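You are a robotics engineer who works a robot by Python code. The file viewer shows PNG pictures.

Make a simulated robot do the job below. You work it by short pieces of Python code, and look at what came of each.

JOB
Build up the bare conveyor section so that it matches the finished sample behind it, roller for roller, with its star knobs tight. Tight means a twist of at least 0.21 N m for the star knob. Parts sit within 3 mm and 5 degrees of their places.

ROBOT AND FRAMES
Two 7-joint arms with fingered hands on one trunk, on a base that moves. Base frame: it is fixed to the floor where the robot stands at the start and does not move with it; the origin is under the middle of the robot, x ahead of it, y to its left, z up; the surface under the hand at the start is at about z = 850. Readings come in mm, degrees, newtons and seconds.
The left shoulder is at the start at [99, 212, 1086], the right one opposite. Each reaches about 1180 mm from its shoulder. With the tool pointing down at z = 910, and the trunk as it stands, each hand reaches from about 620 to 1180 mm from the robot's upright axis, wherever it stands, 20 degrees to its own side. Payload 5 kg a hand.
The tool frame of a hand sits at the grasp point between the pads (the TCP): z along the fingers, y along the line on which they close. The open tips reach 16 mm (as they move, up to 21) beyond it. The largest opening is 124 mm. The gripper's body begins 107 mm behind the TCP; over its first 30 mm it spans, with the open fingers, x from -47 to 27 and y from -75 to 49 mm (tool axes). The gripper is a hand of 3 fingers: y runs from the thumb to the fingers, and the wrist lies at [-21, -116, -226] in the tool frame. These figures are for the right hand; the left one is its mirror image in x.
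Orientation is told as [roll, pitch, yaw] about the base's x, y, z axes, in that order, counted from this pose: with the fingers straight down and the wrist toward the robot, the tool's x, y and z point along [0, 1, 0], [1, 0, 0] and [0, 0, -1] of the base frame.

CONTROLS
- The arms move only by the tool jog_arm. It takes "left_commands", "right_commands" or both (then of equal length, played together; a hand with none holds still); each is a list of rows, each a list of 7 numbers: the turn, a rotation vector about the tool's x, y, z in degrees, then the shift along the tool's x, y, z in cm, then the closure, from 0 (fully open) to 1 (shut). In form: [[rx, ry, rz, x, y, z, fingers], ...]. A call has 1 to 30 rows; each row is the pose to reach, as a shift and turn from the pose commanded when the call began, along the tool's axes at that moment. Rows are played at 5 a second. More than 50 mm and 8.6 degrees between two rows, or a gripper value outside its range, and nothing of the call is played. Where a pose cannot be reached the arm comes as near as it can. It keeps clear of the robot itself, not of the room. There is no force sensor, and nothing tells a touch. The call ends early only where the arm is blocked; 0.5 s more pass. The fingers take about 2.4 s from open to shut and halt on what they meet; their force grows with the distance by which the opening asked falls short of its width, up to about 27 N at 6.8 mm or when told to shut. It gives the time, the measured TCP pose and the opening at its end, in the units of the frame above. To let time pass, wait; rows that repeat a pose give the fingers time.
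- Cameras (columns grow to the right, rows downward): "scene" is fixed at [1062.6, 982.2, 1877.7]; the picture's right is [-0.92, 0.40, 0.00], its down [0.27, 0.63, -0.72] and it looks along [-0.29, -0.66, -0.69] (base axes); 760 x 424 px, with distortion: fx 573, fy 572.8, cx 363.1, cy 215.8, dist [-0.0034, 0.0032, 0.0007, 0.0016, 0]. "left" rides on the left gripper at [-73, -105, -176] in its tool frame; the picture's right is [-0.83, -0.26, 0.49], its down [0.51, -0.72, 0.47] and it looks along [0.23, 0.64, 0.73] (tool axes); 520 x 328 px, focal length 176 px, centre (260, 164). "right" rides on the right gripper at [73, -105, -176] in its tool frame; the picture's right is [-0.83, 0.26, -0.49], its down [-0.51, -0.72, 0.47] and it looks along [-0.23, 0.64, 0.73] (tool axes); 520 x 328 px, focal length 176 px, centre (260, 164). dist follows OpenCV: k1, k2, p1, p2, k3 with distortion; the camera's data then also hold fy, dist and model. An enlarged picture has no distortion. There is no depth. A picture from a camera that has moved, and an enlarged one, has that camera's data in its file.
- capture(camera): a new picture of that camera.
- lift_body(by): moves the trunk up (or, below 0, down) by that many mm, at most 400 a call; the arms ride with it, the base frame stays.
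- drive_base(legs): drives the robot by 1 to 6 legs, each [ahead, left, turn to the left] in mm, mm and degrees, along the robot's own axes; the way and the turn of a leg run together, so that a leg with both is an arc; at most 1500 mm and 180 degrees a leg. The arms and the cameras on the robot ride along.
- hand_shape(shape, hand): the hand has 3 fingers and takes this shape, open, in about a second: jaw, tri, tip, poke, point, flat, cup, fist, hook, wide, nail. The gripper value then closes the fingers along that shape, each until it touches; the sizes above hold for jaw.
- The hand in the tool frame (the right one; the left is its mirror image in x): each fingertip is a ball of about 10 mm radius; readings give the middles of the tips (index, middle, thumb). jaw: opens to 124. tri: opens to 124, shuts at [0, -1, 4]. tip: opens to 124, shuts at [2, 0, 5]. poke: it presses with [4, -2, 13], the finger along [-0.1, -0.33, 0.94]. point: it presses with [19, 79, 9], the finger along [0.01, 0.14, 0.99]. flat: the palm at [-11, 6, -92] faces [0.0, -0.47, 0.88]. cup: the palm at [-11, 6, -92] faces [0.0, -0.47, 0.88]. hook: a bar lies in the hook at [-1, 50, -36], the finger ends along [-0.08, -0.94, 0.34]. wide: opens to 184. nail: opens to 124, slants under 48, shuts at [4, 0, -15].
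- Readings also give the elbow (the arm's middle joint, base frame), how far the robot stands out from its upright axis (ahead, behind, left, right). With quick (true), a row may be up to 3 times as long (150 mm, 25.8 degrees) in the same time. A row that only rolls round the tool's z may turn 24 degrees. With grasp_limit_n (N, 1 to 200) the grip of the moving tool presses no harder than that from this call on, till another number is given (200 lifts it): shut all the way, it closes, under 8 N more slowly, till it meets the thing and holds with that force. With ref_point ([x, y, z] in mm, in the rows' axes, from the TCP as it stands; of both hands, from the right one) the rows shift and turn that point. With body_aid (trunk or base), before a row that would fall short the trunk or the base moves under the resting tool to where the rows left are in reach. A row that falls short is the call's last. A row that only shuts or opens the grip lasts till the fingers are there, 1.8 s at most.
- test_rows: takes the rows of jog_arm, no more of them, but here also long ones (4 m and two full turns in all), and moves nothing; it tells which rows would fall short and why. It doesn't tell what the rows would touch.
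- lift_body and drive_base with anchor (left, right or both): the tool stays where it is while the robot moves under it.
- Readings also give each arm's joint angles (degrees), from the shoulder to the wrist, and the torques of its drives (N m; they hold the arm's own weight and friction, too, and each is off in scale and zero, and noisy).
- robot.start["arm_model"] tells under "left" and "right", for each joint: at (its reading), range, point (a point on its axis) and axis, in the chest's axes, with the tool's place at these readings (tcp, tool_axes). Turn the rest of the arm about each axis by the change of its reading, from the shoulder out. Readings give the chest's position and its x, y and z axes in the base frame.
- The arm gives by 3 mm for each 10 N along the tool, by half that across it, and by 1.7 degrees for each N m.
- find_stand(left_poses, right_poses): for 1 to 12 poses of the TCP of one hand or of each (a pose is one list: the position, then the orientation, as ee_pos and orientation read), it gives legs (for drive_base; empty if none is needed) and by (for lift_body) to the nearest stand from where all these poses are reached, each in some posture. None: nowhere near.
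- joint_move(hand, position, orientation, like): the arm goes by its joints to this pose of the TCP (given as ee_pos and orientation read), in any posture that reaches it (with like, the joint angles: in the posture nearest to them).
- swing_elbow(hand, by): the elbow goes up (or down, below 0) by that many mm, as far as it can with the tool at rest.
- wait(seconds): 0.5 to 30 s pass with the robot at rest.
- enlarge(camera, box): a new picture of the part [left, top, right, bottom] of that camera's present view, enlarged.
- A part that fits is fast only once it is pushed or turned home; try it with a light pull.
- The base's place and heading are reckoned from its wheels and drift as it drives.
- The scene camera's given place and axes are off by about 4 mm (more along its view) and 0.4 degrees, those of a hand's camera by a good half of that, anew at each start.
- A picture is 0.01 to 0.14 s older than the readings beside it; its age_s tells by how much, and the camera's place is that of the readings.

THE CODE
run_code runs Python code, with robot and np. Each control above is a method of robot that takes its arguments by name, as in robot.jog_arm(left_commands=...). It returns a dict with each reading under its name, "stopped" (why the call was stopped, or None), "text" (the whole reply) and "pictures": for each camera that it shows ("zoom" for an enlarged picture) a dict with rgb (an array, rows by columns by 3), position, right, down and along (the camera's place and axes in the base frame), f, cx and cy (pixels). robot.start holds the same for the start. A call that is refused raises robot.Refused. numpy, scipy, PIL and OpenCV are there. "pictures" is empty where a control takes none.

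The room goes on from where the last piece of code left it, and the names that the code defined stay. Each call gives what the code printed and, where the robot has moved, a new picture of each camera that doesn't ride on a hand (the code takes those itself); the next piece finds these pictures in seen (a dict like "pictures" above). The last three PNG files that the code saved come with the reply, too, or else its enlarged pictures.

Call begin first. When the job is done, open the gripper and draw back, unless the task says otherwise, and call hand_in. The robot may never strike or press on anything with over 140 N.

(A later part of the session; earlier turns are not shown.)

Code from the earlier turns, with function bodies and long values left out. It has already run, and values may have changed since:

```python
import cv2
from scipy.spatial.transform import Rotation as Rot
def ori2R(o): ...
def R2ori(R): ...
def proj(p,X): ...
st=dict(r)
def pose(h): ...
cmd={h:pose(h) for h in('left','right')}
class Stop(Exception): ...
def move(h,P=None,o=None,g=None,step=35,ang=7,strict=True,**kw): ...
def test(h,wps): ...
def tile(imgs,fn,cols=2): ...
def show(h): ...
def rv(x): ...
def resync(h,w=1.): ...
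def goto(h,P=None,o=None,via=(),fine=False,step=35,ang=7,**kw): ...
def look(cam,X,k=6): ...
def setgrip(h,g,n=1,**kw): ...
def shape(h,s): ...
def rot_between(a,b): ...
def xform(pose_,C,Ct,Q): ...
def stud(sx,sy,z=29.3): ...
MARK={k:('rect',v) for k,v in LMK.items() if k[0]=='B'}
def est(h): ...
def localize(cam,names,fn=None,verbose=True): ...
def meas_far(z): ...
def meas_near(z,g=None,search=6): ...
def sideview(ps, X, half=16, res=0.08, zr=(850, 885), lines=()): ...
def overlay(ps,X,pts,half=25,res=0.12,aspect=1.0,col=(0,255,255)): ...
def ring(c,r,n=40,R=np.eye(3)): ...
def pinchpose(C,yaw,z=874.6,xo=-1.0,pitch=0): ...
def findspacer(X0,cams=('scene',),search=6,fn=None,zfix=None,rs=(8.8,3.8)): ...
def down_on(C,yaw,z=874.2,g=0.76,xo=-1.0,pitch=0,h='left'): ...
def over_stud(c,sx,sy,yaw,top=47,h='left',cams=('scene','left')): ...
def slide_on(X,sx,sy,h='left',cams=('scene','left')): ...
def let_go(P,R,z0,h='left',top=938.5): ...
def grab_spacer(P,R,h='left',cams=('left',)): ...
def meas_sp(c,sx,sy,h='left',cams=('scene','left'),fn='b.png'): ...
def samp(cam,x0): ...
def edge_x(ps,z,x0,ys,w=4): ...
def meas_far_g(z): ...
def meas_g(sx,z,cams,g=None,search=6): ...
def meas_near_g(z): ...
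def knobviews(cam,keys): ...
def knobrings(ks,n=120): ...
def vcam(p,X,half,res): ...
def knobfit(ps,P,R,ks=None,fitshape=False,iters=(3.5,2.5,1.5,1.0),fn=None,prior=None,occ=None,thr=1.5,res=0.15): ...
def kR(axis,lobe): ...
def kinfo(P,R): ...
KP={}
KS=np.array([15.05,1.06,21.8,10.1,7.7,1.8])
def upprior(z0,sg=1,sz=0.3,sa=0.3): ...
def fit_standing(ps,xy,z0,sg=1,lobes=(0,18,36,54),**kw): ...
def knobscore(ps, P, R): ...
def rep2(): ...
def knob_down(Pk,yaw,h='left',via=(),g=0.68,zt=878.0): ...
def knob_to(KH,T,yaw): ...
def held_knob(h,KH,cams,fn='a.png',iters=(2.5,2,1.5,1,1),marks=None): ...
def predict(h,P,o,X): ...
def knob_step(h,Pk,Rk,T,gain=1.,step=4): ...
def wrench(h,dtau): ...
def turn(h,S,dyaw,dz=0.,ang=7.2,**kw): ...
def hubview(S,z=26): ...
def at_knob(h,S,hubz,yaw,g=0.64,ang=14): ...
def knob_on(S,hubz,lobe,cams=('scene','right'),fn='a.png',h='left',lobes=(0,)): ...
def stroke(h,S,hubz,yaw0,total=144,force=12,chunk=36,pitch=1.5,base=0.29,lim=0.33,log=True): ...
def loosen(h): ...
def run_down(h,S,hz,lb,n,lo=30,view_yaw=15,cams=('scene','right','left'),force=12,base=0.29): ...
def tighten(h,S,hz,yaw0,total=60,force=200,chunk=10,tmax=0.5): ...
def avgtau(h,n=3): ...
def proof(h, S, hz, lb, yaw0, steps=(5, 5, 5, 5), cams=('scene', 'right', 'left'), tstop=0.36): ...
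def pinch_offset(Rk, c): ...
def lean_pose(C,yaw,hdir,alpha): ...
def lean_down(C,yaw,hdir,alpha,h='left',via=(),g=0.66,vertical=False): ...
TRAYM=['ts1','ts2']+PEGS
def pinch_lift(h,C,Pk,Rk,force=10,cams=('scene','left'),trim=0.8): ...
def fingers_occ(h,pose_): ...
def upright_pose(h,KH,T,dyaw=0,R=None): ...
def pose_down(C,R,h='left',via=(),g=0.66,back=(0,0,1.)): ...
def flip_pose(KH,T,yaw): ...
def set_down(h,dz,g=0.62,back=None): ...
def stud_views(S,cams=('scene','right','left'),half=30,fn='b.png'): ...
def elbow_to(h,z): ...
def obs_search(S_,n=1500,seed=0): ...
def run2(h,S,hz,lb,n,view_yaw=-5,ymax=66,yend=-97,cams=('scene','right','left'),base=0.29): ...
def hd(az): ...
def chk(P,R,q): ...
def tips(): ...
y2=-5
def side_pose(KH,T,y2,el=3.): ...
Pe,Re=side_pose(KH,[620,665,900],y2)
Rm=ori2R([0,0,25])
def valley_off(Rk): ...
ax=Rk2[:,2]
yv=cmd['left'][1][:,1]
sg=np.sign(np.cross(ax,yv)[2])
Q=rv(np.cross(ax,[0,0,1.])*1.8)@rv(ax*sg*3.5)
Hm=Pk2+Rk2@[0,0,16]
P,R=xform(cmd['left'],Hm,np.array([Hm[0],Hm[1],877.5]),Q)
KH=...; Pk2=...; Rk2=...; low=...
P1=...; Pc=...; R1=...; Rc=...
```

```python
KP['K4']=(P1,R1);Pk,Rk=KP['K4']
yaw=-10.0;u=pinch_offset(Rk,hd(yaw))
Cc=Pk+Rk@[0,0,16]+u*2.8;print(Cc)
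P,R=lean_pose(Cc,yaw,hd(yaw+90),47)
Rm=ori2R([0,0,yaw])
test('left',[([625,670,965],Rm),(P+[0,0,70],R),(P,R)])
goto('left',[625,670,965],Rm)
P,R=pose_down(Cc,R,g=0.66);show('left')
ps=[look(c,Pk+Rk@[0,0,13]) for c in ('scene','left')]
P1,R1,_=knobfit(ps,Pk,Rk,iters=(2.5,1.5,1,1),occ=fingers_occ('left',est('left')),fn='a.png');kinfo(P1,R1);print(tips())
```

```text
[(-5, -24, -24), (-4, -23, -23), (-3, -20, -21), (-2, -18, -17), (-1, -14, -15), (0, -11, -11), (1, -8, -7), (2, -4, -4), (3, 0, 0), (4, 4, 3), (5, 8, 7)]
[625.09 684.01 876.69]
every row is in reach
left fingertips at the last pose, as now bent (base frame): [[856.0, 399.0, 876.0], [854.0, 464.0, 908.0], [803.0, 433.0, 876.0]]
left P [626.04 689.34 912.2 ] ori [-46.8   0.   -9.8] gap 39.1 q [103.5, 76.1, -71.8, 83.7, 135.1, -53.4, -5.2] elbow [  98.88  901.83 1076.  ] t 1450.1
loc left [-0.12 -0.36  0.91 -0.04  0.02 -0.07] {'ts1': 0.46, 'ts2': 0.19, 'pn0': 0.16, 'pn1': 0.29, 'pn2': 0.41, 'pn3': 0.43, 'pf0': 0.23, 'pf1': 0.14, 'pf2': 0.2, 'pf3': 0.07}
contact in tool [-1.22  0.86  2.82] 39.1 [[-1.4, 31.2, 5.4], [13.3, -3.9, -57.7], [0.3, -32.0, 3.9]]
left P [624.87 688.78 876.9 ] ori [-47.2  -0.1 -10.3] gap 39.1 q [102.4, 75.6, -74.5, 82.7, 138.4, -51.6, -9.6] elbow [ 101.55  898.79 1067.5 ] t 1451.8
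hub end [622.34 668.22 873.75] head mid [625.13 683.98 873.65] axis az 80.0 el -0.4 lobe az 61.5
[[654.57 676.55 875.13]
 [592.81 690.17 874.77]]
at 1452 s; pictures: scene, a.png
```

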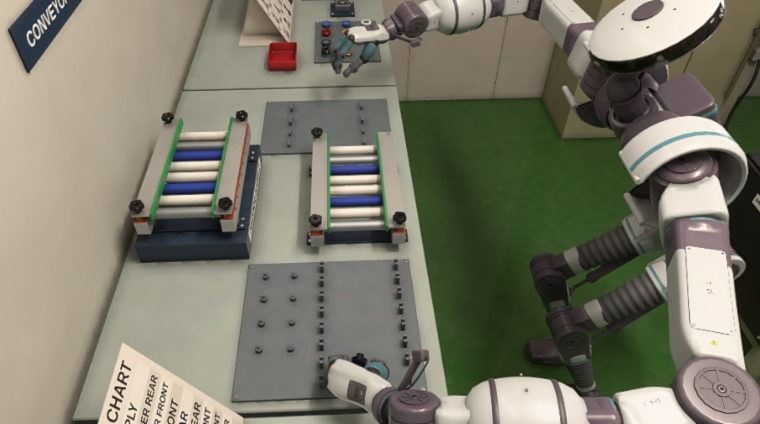

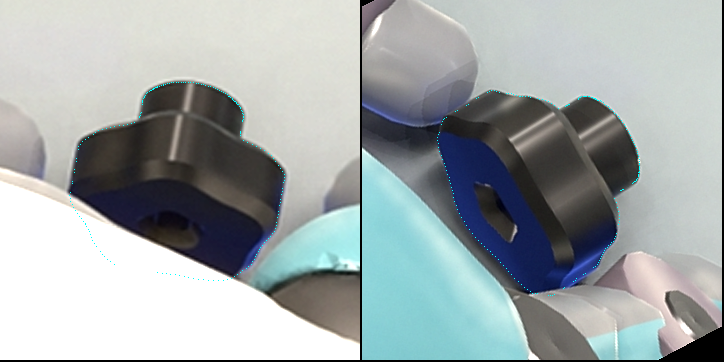

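```python
Pk,Rk=P1,R1
Pk2,Rk2,KH=pinch_lift('left',Cc,Pk,Rk);print(tips())
Pf,Rf=flip_pose(KH,[630,640,876],-75);print(R2ori(Rf),Pf)
Rm=ori2R([0,0,-40]);test('left',[([630,665,935],Rm),(Pf+[0,0,20],Rf),(Pf+[0,0,-18],Rf)])
```

```text
25.8 [[-1.7, 24.3, 5.0], [12.2, -4.5, -71.3], [0.0, -22.9, 3.3]]
25.8 [[-1.7, 24.3, 5.0], [12.2, -4.5, -71.3], [0.0, -22.9, 3.3]]
hub [621.84 669.84 906.68] tilt [13.   55.79] in tool [-8.29  0.47 19.23] [38.58  2.81]
hub end [621.84 669.84 906.68] head mid [625.47 685.42 906.92] axis az 76.9 el 0.9 lobe az 60.1
[[647.93 680.24 911.61]
 [601.92 691.04 911.56]]
[ 42.38  -2.81 -75.  ] [623.02 639.62 895.74]
every row is in reach
left fingertips at the last pose, as now bent (base frame): [[811.0, 350.0, 874.0], [773.0, 386.0, 937.0], [816.0, 397.0, 873.0]]
at 1456 s; pictures: scene, a.png
```

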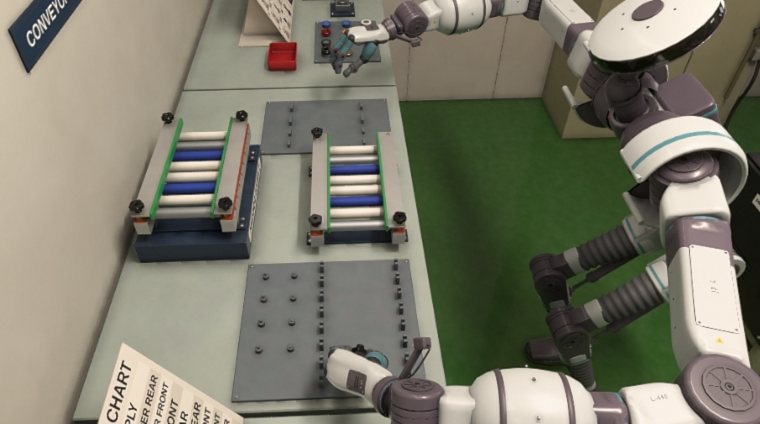

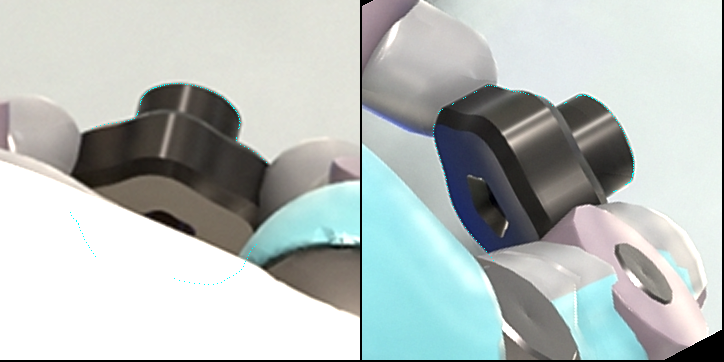

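```python
goto('left',Pf,Rf,via=[([630,665,935],Rm),(Pf+[0,0,20],Rf)],step=20,ang=6,fine=True);show('left')
Pk2,Rk2,KH=held_knob('left',KH,('scene','left'),marks=TRAYM,iters=(3.5,3,2,1.5,1),fn='b.png');kinfo(Pk2,Rk2);print(tips())
knob_step('left',Pk2,Rk2,np.array([Pk2[0],Pk2[1],865]),0.8)
Pk2,Rk2,KH=held_knob('left',KH,('scene','left'),marks=TRAYM,iters=(2.5,2,1.5,1));kinfo(Pk2,Rk2);print(tips())
```

```text
left P [624.48 638.72 895.  ] ori [ 42.6  -2.9 -75.3] gap 25.8 q [106.5, 82.0, -75.9, 112.1, 94.0, -31.6, -63.8] elbow [  58.97  912.87 1090.6 ] t 1461.7
no marks
hub [628.6  639.92 875.94] tilt [0.39 0.59] in tool [-9.3  -0.76 18.18] [39.09  2.41]
hub end [628.6  639.92 875.94] head mid [628.71 640.08 891.94] axis az 56.8 el 89.3 lobe az 51.1
no marks
[[630.8  616.57 892.63]
 [618.79 660.78 891.69]]
no marks
hub [627.86 640.91 863.78] tilt [-0.28  0.75] in tool [-8.82  0.27 19.64] [38.94  1.75]
hub end [627.86 640.91 863.78] head mid [627.78 641.12 879.78] axis az 110.6 el 89.2 lobe az 51.0
no marks
[[628.42 618.12 881.  ]
 [616.39 662.33 880.33]]
at 1463 s; pictures: scene, b.png, a.png
```

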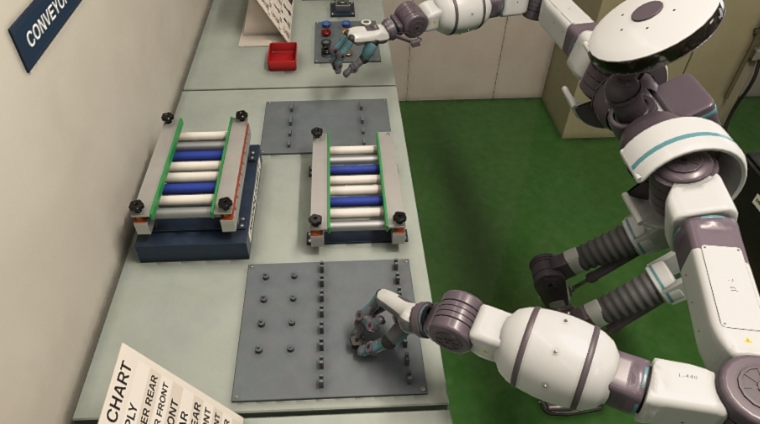

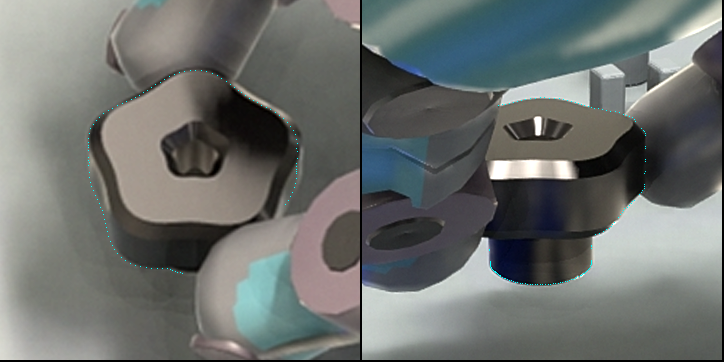

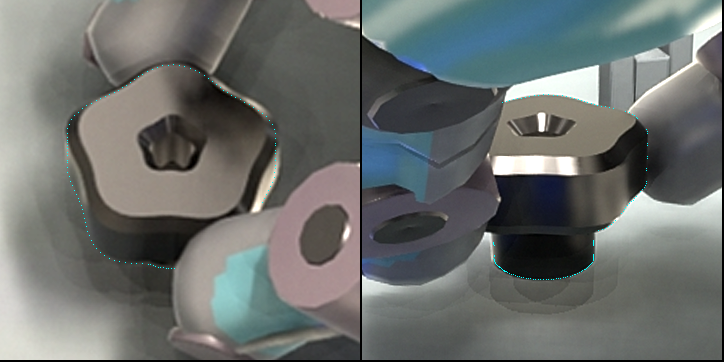

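```python
Pc,Rc=cmd['left'];move('left',Pc+[0,0,-5.6],Rc,step=1.5)
Pk2,Rk2,KH=held_knob('left',KH,('scene','left'),marks=TRAYM,iters=(2,1.5,1),fn='b.png');kinfo(Pk2,Rk2)
if Pk2[2]>858.9:
    Pc,Rc=cmd['left'];move('left',Pc+[0,0,858.0-Pk2[2]],Rc,step=1.5)
    Pk2,Rk2,KH=held_knob('left',KH,('scene','left'),marks=TRAYM,iters=(2,1.5,1),fn='b.png');kinfo(Pk2,Rk2)
if Pk2[2]<859.3:
    setgrip('left',0.73,1,tol=9);setgrip('left',0.62,2,tol=9)
    Pc,Rc=cmd['left'];move('left',Pc+[0,0,30],Rc,step=7,tol=10);move('left',Pc+[0,0,100],Rc,tol=10)
    goto('left',[620,650,985],[0,0,0]);shape('left','tri');resync('left');setgrip('left',0.68,1)
    localize('left',TRAYM);ps=[look(c,Pk2+Rk2@[0,0,13]) for c in ('scene','left')]
    P1,R1,_=knobfit(ps,Pk2,Rk2,iters=(4,3,2.5,1.5,1,1),prior=upprior(858.2),occ=fingers_occ('left',est('left')),fn='a.png');kinfo(P1,R1)
```

```text
no marks
hub [628.82 638.87 859.13] tilt [-0.82  2.51] in tool [-8.95  0.14 19.43] [38.91 -0.1 ]
hub end [628.82 638.87 859.13] head mid [628.6  639.57 875.11] axis az 108.0 el 87.4 lobe az 48.6
no marks
hub [628.46 640.37 858.68] tilt [-0.03 -0.08] in tool [-8.52 -0.21 18.71] [39.04  2.58]
hub end [628.46 640.37 858.68] head mid [628.45 640.35 874.68] axis az -109.3 el 89.9 lobe az 49.8
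loc left [ 0.06 -0.15 -0.65 -0.01  0.07  0.  ] {'ts2': 0.17, 'pn0': 0.04, 'pn1': 0.1, 'pn2': 0.06, 'pn3': 0.05, 'pf0': 0.09, 'pf1': 0.17, 'pf2': 0.18, 'pf3': 0.11}
hub end [628.28 639.56 858.52] head mid [628.28 639.56 874.52] axis az -179.6 el 90.0 lobe az 50.3
at 1475 s; pictures: scene, b.png, a.png
```

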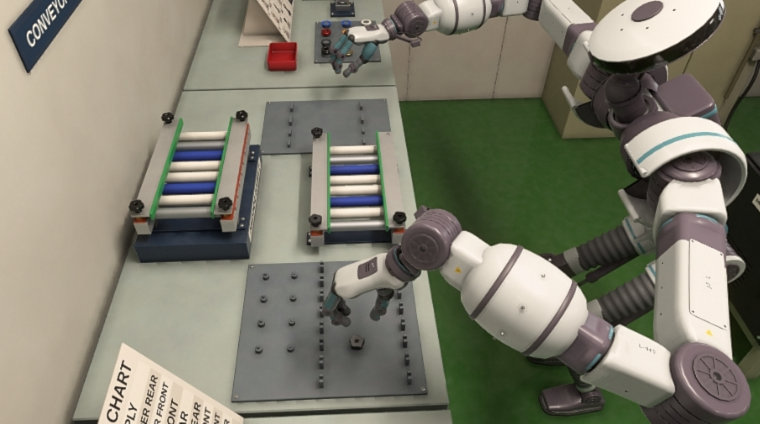

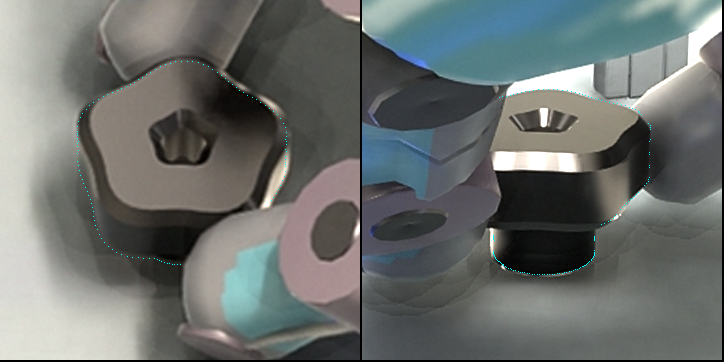

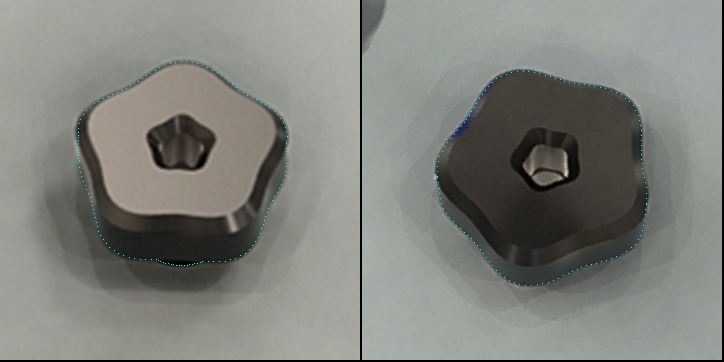

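```python
KP['K4']=(P1,R1);Pk,Rk=KP['K4']
P,R=knob_down(Pk,yaw=50.3-72)
ps=[look(c,Pk+[0,0,13]) for c in ('scene','left')]
P1,R1,_=knobfit(ps,Pk,Rk,iters=(2.5,1.5,1,1),prior=upprior(858.2),occ=fingers_occ('left',est('left')),fn='b.png');kinfo(P1,R1)
Pt,Rt=est('left');e=Rt.T@(P1+[0,0,20]-Pt)-[0,1.7,0];print(e)
Pk,Rk=P1,R1
if np.linalg.norm(e)<3:
    if np.linalg.norm(e)>0.7:
        Pc,Rc=cmd['left'];move('left',Pc+Rc@e*0.8,Rc)
    setgrip('left',1,1,grasp_limit_n=12);setgrip('left',1,2);print(st['left_finger_gap'],st['left_fingertips'])
    localize('left',TRAYM,verbose=False);Pt,Rt=est('left');KH=(Rt.T@(Pk-Pt),Rt.T@Rk);print(KH[0])
    Pc,Rc=cmd['left'];move('left',Pc+[0,0,30],Rc,step=8);print(st['left_finger_gap'])
    Pk,Rk,KH=held_knob('left',KH,('scene','left'),marks=TRAYM)
show('right');resync('right')
for Po,oo in [([551,-240,990],[4,-42,26]),([530,-245,995],[4,-38,26]),([500,-245,995],[4,-36,20]),([560,-245,995],[0,-36,36])]:
    print(Po,oo,predict('right',Po,oo,stud(-1,-1,35)),{k:predict('right',Po,oo,MARK[k][1])[0].round() for k in ['rs1','rs3','ts1','ts2']});test('right',[(np.array(Po,float),ori2R(oo))])
```

```text
loc left [ 0.4  -0.06  0.04  0.01  0.03 -0.02] {'ts2': 0.22, 'pn0': 0.19, 'pn1': 0.32, 'pn2': 0.46, 'pf0': 0.05, 'pf1': 0.08, 'pf2': 0.19}
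[-0.21 -0.97  1.54] 39.9 [[-11.7, 29.2, 5.1], [12.7, 29.1, 4.9], [0.2, -30.0, 4.6]]
left P [625.76 639.85 879.4 ] ori [  0.   -0.1 -21.6] gap 39.9 q [102.8, 72.5, -65.3, 104.3, 78.7, -58.6, 9.8] elbow [ 125.64  891.   1067.  ] t 1479.6
hub end [628.19 639.09 857.8 ] head mid [628.19 639.1  873.8 ] axis az 98.0 el 90.0 lobe az 50.6
[0.5  0.23 1.74]
24.0 [[-13.3, 21.0, 4.9], [11.9, 20.7, 5.6], [-0.9, -22.1, 3.1]]
[ 0.03  1.37 19.66]
23.9
hub [626.49 640.77 887.74] tilt [-0.14  0.76] in tool [-0.44  1.15 19.17] [ 0.7  -0.33]
right P [ 646.84 -242.71  997.9 ] ori [  4.1 -36.   14.2] gap 12.1 q [134.4, 88.2, -101.0, 108.8, -100.9, 15.9, -165.3] elbow [  13.3  -458.81 1121.9 ] t 1483.6
[551, -240, 990] [4, -42, 26] (array([103.83, 126.93]), array([ 345.32, -271.63, 1056.39]), 355, 17) {'rs1': array([ 88., 202.]), 'rs3': array([220., 182.]), 'ts1': array([-34.,  79.]), 'ts2': array([136., 123.])}
every row is in reach
right fingertips at the last pose, as now bent (base frame): [[441.0, -407.0, 997.0], [444.0, -431.0, 996.0], [417.0, -421.0, 975.0]]
[530, -245, 995] [4, -38, 26] (array([118.71, 127.05]), array([ 328.92, -274.39, 1075.09]), 371, 19) {'rs1': array([108., 195.]), 'rs3': array([226., 175.]), 'ts1': array([-9., 78.]), 'ts2': array([144., 116.])}
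every row is in reach
right fingertips at the last pose, as now bent (base frame): [[420.0, -404.0, 1001.0], [423.0, -428.0, 1000.0], [395.0, -418.0, 981.0]]
[500, -245, 995] [4, -36, 20] (array([121.37, 124.79]), array([ 299.68, -252.21, 1081.79]), 373, 20) {'rs1': array([116., 192.]), 'rs3': array([221., 165.]), 'ts1': array([-38.,  67.]), 'ts2': array([132., 105.])}
right hand would fall short: row 1 (row 1: joint 7 at its end (1 is at the shoulder); short by 74.0 mm and 4.0 degrees; another posture of the arm reaches the last pose; with body_aid the robot looks for a place from which the rows are in reach)
right fingertips at the last pose, as now bent (base frame): [[394.0, -395.0, 1001.0], [394.0, -419.0, 999.0], [367.0, -406.0, 981.0]]
[560, -245, 995] [0, -36, 36] (array([124.22, 116.95]), array([ 364.3 , -295.34, 1077.95]), 372, 19) {'rs1': array([105., 183.]), 'rs3': array([235., 177.]), 'ts1': array([34., 71.]), 'ts2': array([166., 115.])}
right hand would fall short: row 1 (row 1: joint 7 at its end (1 is at the shoulder); short by 78.0 mm and 18.0 degrees; another posture of the arm reaches the last pose; with body_aid the robot looks for a place from which the rows are in reach)
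right fingertips at the last pose, as now bent (base frame): [[446.0, -413.0, 1000.0], [452.0, -436.0, 1000.0], [423.0, -431.0, 981.0]]
at 1484 s; pictures: scene, b.png, a.png
```

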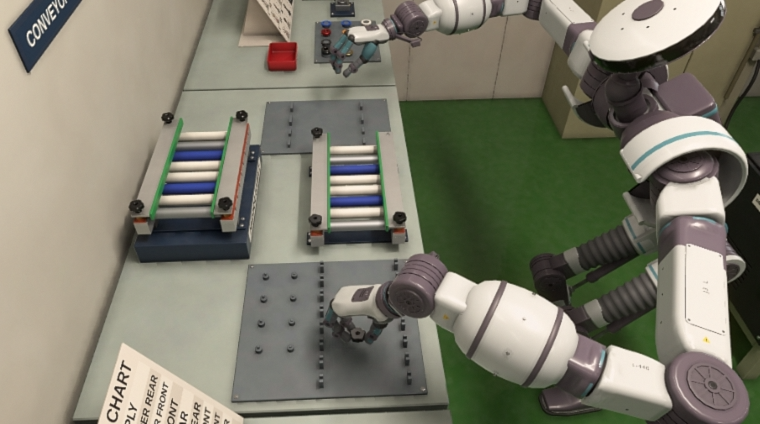

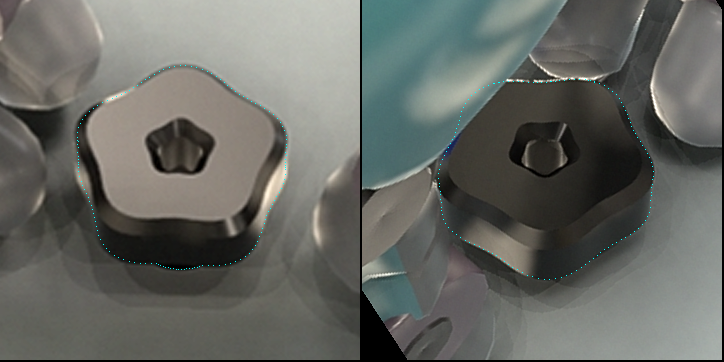

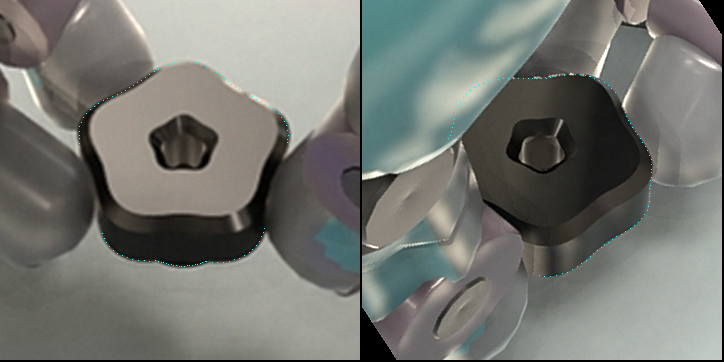

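```python
Pc,Rc=cmd['left'];move('left',[Pc[0],Pc[1],1030],Rc)
try:
    goto('right',[555,-245,1000],[4,-42,24],step=15,ang=3)
except Stop as e: print('stop',e)
show('right');Pr,Rr=pose('right');print(predict('right',Pr,Rr,stud(-1,-1,35)))
P,R=knob_to(KH,stud(-1,-1,42),8)
goto('left',P,R,via=[([600,400,1035],[0,0,0]),([P[0],P[1],1025],R)],fine=True);show('left');show('right')
MK=['ts1','ts2','rs1','rs2','rs3']
localize('right',MK+['Snr'],fn='c.png');localize('left',MK)
Pk,Rk,KH=held_knob('left',KH,('scene','right','left'),marks=MK+['Snr']);print(stud(-1,-1), Pk-stud(-1,-1))
stud_views(stud(-1,-1,38),half=35)
```

```text
right P [ 556.37 -243.92 1001.9 ] ori [  4.  -42.   23.8] gap 12.2 q [35.4, 118.4, -29.6, 114.7, -106.5, -28.4, -148.5] elbow [  -7.75 -409.26 1338.  ] t 1491.8
(array([ 87.18, 130.99]), array([ 349.62, -267.63, 1068.29]), 353, 19)
left P [523.76  18.21 981.4 ] ori [0.8 0.5 8.4] gap 24.7 q [135.5, 6.2, -90.6, 103.8, 65.8, -98.2, 103.2] elbow [ 431.72  460.29 1217.5 ] t 1498.9
right P [ 556.25 -244.18 1001.6 ] ori [  4.  -42.   23.8] gap 12.2 q [35.2, 118.4, -29.6, 114.6, -106.4, -28.5, -148.7] elbow [  -7.75 -409.26 1338.  ] t 1498.9
loc right [ 0.1  -0.08 -0.29 -0.01 -0.01  0.06] {'rs1': 0.19, 'rs3': 0.13, 'Snr': 0.14}
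loc left [ 0.53 -0.12 -0.73 -0.08 -0.01 -0.06] {'ts1': 0.23, 'rs1': 0.06, 'rs3': 0.11}
hub [524.82  18.65 962.22] tilt [ 0.49 -4.55] in tool [ 0.83  1.52 18.98] [-3.78 -0.67]
[525.14  16.78 949.29] [-0.32  1.86 12.93]
at 1499 s; pictures: scene, c.png, a.png, b.png
```

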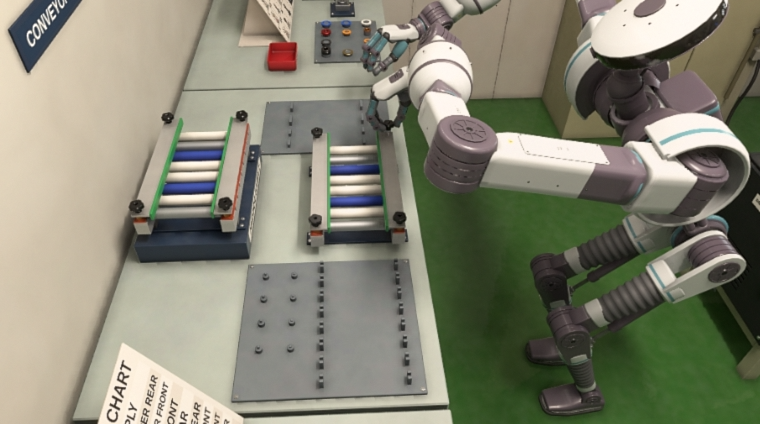

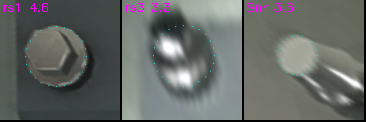

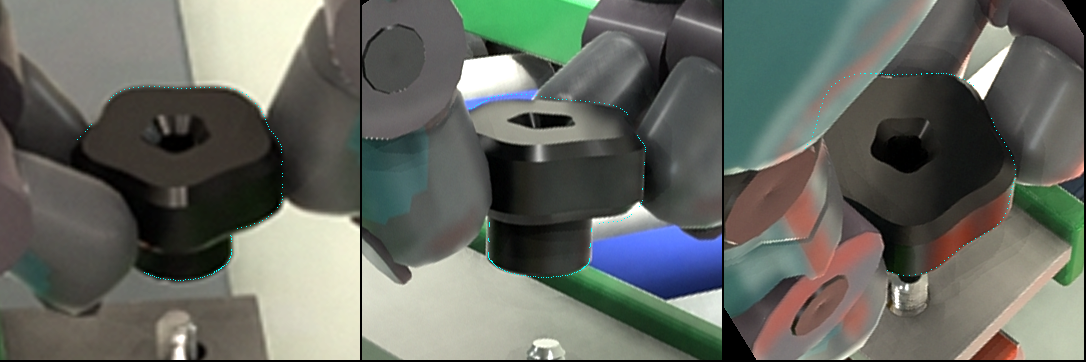

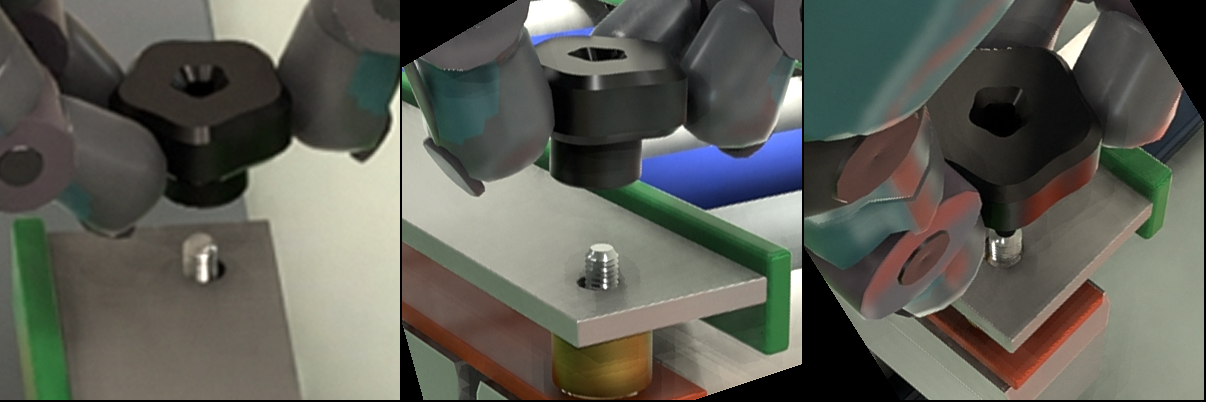

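```python
for c in('right','left'):localize(c,MK+['Snr'],verbose=False)
Pt,Rt=est('left');Hm=Pk+Rk@[0,0,16];ps=[look(c,Hm) for c in('scene','right','left')];res_=[]
for dl in(0,-6,6):
  for tl in (0,1):
    Ra=rv([0,0,dl])@(Rk if tl else rot_between(Rk[:,2],np.array([0,0,1.]))@Rk);P0=Hm-Ra@[0,0,16]
    pr=lambda P,R:np.r_[(P+R@[0,0,16]-Hm)/2.,Rot.from_matrix(R@Ra.T).as_rotvec(degrees=True)/5]
    P_,R_,_,ims=knobfit(ps,P0,Ra,iters=(2,1.5,1,.7,.7),prior=pr,occ=fingers_occ('left',(Pt,Rt)),fn='ret')
    s=knobscore(ps,P_,R_);print(dl,tl,P_-stud(-1,-1),np.degrees(R_[:2,2]),np.degrees(np.arctan2(R_[1,0],R_[0,0]))%72,s);res_.append((s,P_,R_,ims))
s,Pk,Rk,ims=max(res_,key=lambda r:r[0]);tile(ims,'a.png',3);KH=(Rt.T@(Pk-Pt),Rt.T@Rk)
```

```text
0 0 [-0.29  1.87 12.96] [ 0.35 -4.44] 10.158601321247481 0.6665122999899371
0 1 [-0.28  1.92 12.97] [ 0.3  -4.65] 10.384306743714625 0.6648705085025275
-6 0 [-0.31  1.87 12.96] [ 0.47 -4.41] 9.906788256903823 0.6651881395299906
-6 1 [-0.29  1.93 12.98] [ 0.44 -4.69] 9.6741960680365 0.6642641967120881
6 0 [-0.29  1.9  12.96] [ 0.43 -4.59] 10.740145586842013 0.6511126550052877
6 1 [-0.3   1.89 12.96] [ 0.48 -4.58] 10.687822347326504 0.648955154862268
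at 1499 s; pictures: a.png
```

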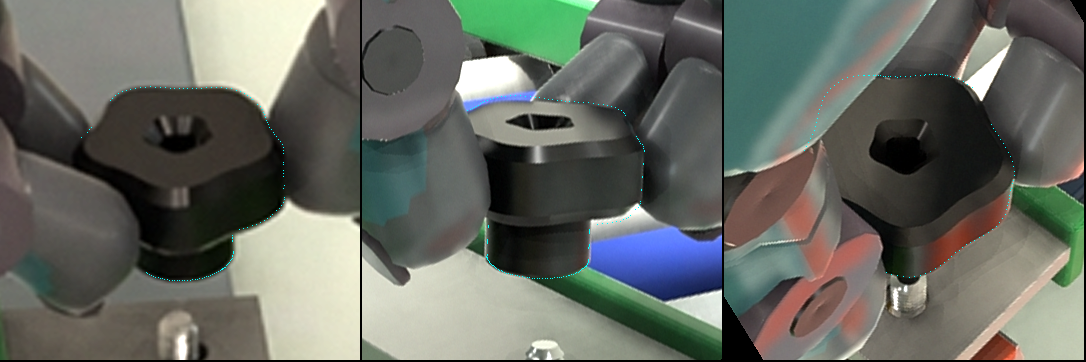

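```python
def knob_overlay(ps,P,R,half=22,res=0.09):
    head,hub=knobrings(KS,n=90);ims=[]
    for p in ps:
        v=vcam(p,P+R@[0,0,12],half,res);im=np.clip(255*(v['rgb']/255.)**0.6,0,255).astype(np.uint8).copy()
        for ring,col in((head[-1],(255,0,0)),(head[-2],(0,255,255)),(head[1],(0,255,0)),(hub[1],(255,255,0))):
            for q in proj(v,ring@R.T+P):cv2.circle(im,(int(round(q[0])),int(round(q[1]))),1,col,-1)
        ims.append(im)
    return ims
Ra=rot_between(Rk[:,2],np.array([0,0,1.]))@Rk
P0,R0_,_=knobfit(ps,Pk+Rk@[0,0,13]-Ra@[0,0,13],Ra,iters=(2,1.5,1,.7),prior=lambda P,R:np.degrees(R[:2,2])/0.1,occ=fingers_occ('left',(Pt,Rt)))
print(P0-stud(-1,-1),knobscore(ps,P0,R0_))
tile(knob_overlay(ps,Pk,Rk)+knob_overlay(ps,P0,R0_),'a.png',3)
```

```text
[-0.31  1.14 12.97] 0.7843757638226582
at 1499 s; pictures: a.png
```

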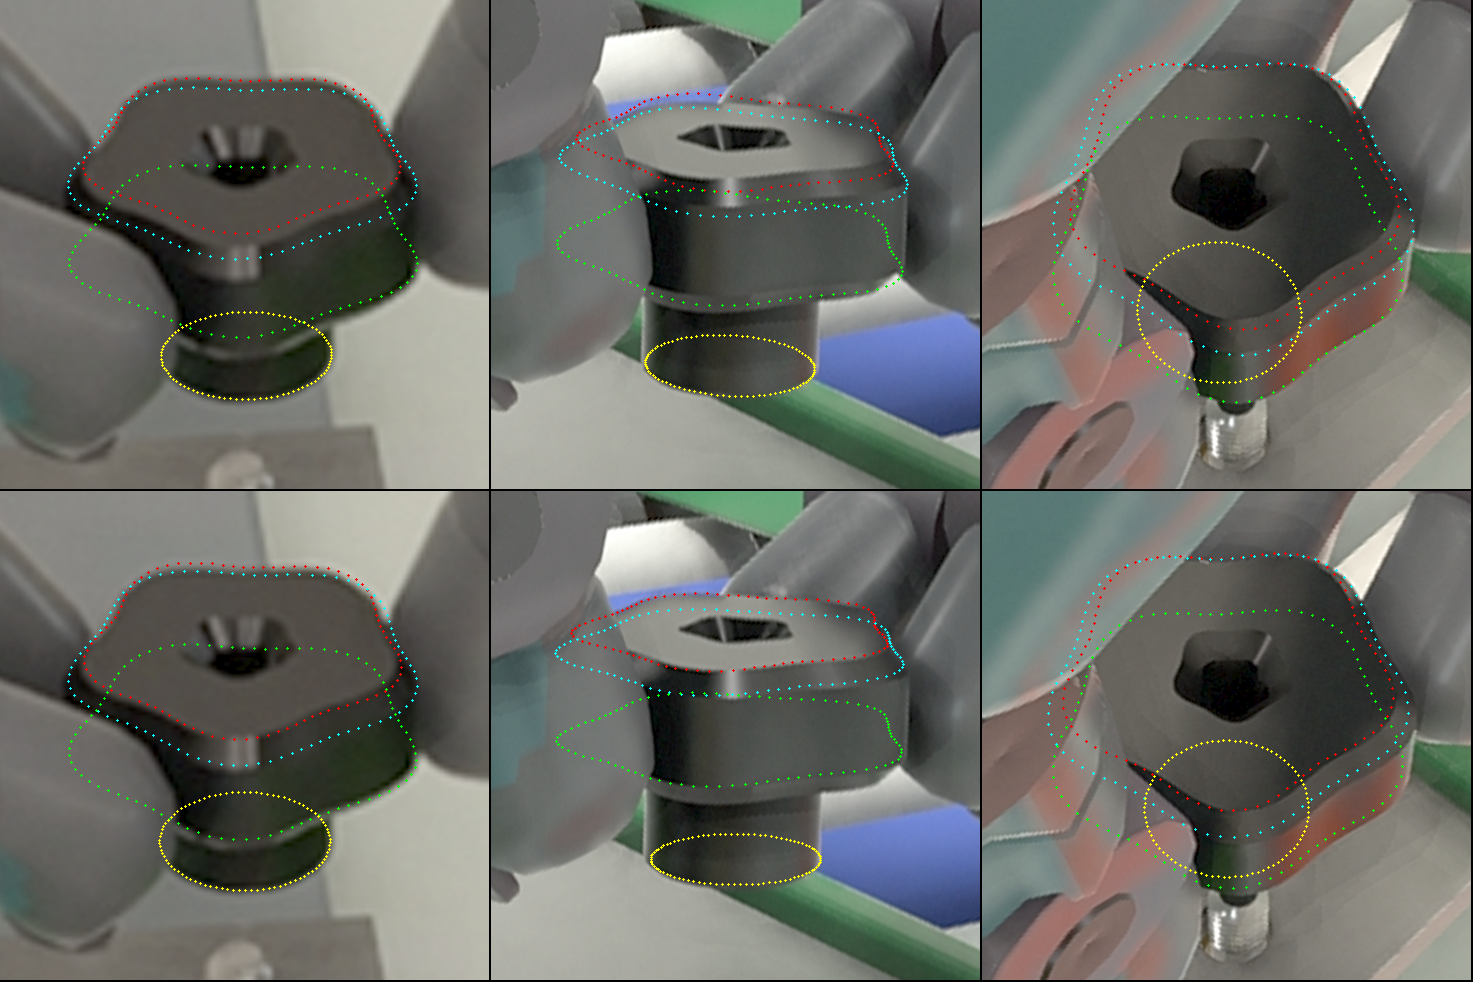

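```python
KH=(Rt.T@(P0-Pt),Rt.T@R0_)
def held_level(cams=('scene','right','left'),fn='a.png',marks=MK):
    global KH
    for c in cams:
        if c!='scene':localize(c,marks,verbose=False)
    Pt,Rt=est('left');P0=Pt+Rt@KH[0];Ra=Rt@KH[1];Ra=rot_between(Ra[:,2],np.array([0,0,1.]))@Ra;ps=[look(c,P0+[0,0,13]) for c in cams]
    P,R,_=knobfit(ps,P0,Ra,iters=(2.5,2,1.5,1,.7),prior=lambda P,R:np.degrees(R[:2,2])/0.3,occ=fingers_occ('left',(Pt,Rt)))
    KH=(Rt.T@(P-Pt),Rt.T@R);tile(knob_overlay(ps,P,R,half=26,res=0.12),fn,3);print('hub',P-stud(-1,-1),'in tool',KH[0]);return P,R
Pc,Rc=cmd['left'];move('left',Pc+[0.3,-1.0,-11.0],Rc,step=4)
Pk,Rk=held_level(fn='b.png');e=Pk-stud(-1,-1)
if np.linalg.norm(e[:2])>0.6:
    Pc,Rc=cmd['left'];move('left',Pc+[-0.8*e[0],-0.8*e[1],min(0,1.3-e[2])],Rc);Pk,Rk=held_level()
```

```text
hub [0.88 1.01 0.75] in tool [-0.14  1.03 19.02]
hub [0.25 0.94 0.59] in tool [ 0.23  1.17 19.45]
at 1501 s; pictures: scene, b.png, a.png
```

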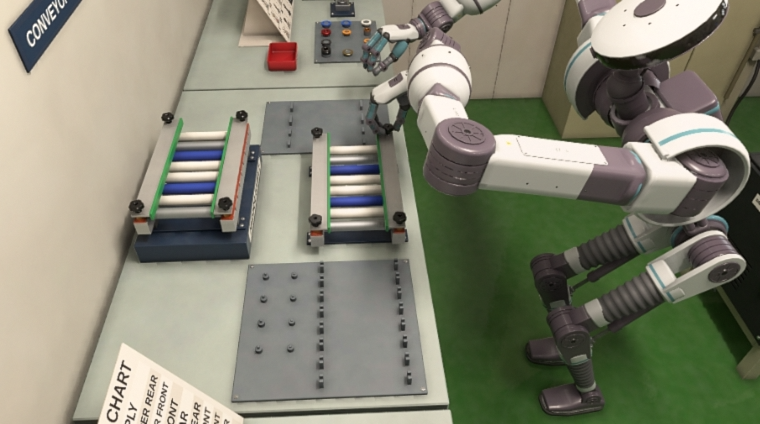

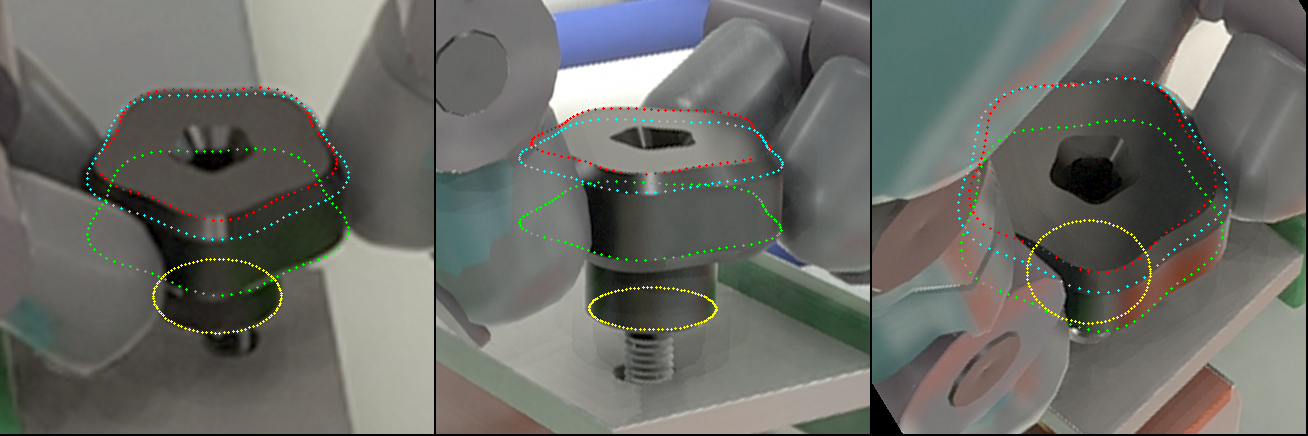

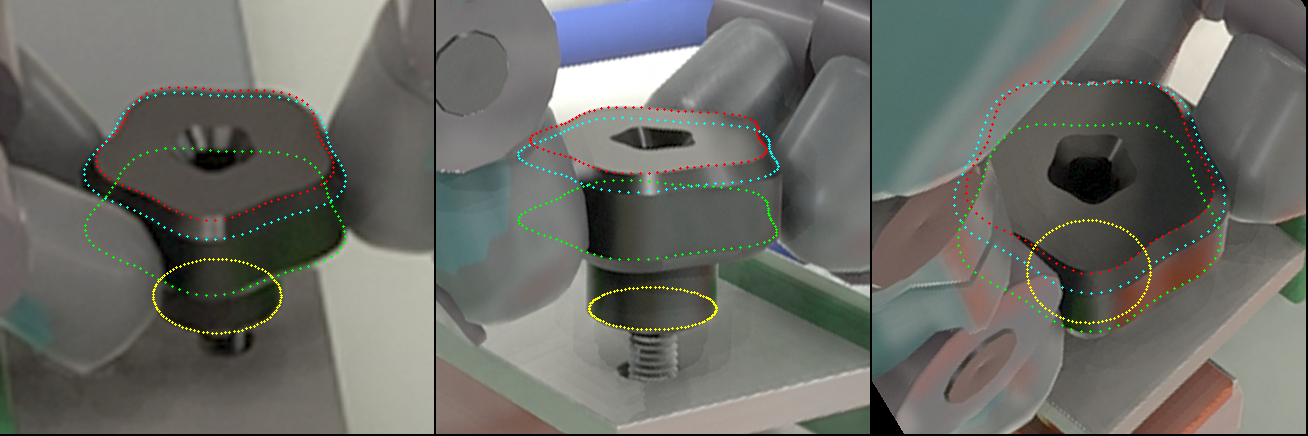

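```python
t0=avgtau('left',2)
Pc,Rc=cmd['left'];move('left',Pc+[-0.1,-0.9,-1.0],Rc)
Pk,Rk=held_level(fn='b.png');e=Pk-stud(-1,-1)
if np.linalg.norm(e[:2])<1.0:
    Pc,Rc=cmd['left'];move('left',Pc+[-0.6*e[0],-0.6*e[1],-e[2]-2.5],Rc,step=1.5)
    print('force',wrench('left',avgtau('left',2)-t0));Pk,Rk=held_level();show('left');print(cmd['left'][0])
```

```text
hub [-0.27 -0.31 -0.5 ] in tool [ 0.16  1.13 19.85]
force [ 1.5  -1.04 -0.1  -0.04  0.03 -0.03]
hub [-0.36 -0.03 -2.56] in tool [ 0.44  0.49 19.39]
left P [524.8   16.36 965.  ] ori [0.9 0.5 8.4] gap 23.8 q [134.3, 5.9, -91.4, 103.8, 64.6, -97.8, 103.7] elbow [ 432.93  457.43 1205.7 ] t 1502.8
[523.74  14.32 967.18]
at 1503 s; pictures: scene, b.png, a.png
```

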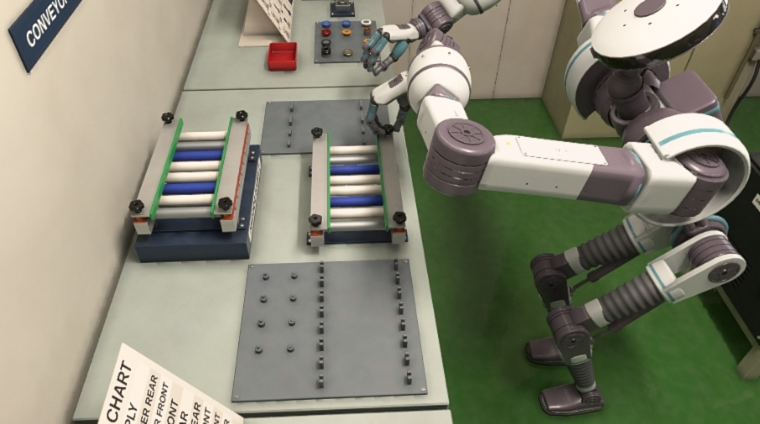

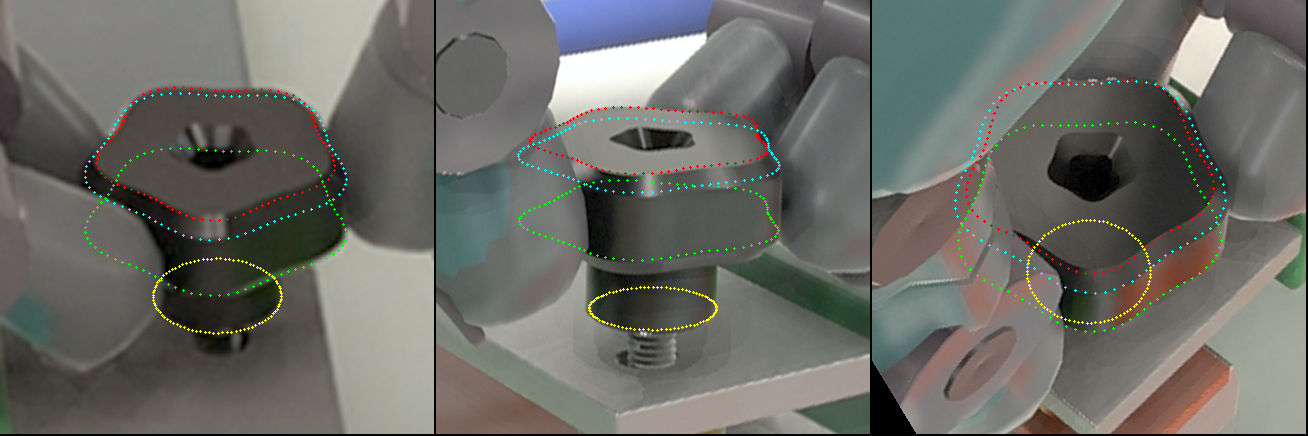

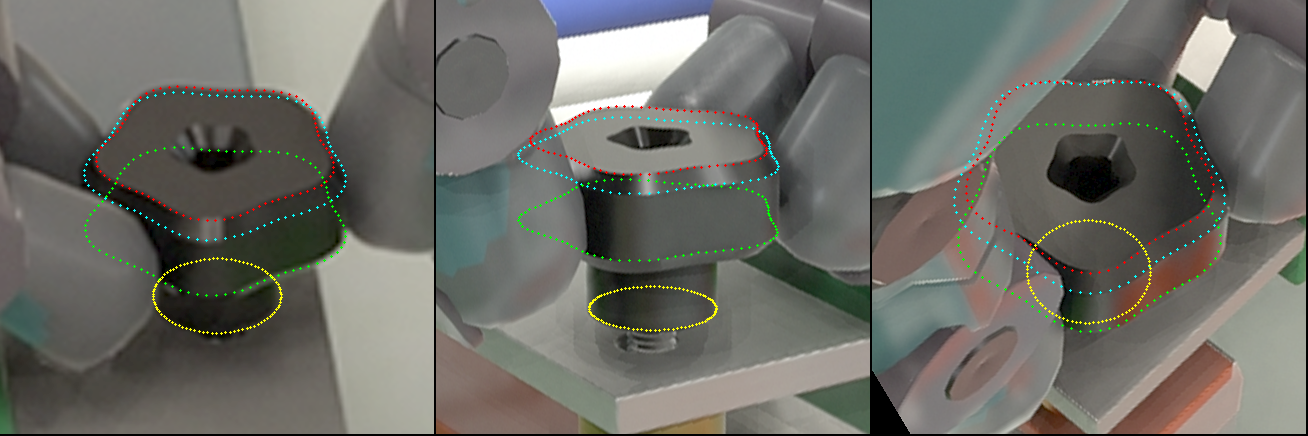

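```python
S=stud(-1,-1,30);resync('left')
turn('left',S,25,-0.5)
for d in(72,68):
    turn('left',S,-d,-0.4);show('left');print(cmd['left'][0],st['left_joint torques'],st['left_fingertips'])
    Pk,Rk=held_level(('right','left') if d==68 else ('scene','right','left'),fn='b.png')
t0=avgtau('left',2);Pc,Rc=cmd['left'];Pc=Pc.copy()
for dz in(3,4.5,6):
    move('left',Pc+[0,0,dz],Rc,step=2,tol=10);f=wrench('left',avgtau('left',2)-t0);print(dz,pose('left')[0],'force',f)
    Pk,Rk=held_level(('right','left'))
    if f[2]>7 or Pk[2]>948.2:break
move('left',Pc+[0,0,1],Rc,step=2,tol=10)
```

```text
left P [525.84  16.97 965.5 ] ori [  1.1   0.  -38.7] gap 22.9 q [138.0, 15.9, -97.0, 108.1, 69.2, -63.0, 61.4] elbow [ 412.7   540.82 1236.4 ] t 1506.5
[524.13  16.62 965.22] [37.22, -1.08, 21.49, -2.25, -0.51, 2.06, 0.53] [[-10.6, 22.1, 5.3], [13.1, 18.4, 4.2], [-0.8, -22.9, 4.4]]
hub [-0.16 -0.04 -2.55] in tool [-1.23  0.51 19.71]
left P [524.52  18.18 966.1 ] ori [   1.6    0.1 -107. ] gap 24.8 q [125.1, 15.4, -83.9, 90.9, 110.2, -64.5, -35.4] elbow [ 429.58  540.66 1143.4 ] t 1508.9
[524.61  17.66 964.82] [41.21, -2.43, 20.5, 0.88, 1.45, 1.36, 0.4] [[-12.2, 21.4, 4.1], [13.1, 18.4, 4.2], [0.7, -22.9, 2.8]]
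hub [-0.58 -0.23 -2.81] in tool [-0.9   0.78 19.61]
3 [524.67  18.34 965.7 ] force [ 0.28  1.06  5.28 -0.03 -0.01 -0.  ]
hub [-0.54  0.07 -3.14] in tool [-0.85  0.84 20.18]
4.5 [527.06  17.44 966.9 ] force [ 0.34  1.6   7.47  0.01 -0.    0.04]
hub [-0.29  0.17 -2.99] in tool [-0.97  1.04 20.79]
at 1512 s; pictures: scene, b.png, a.png
```

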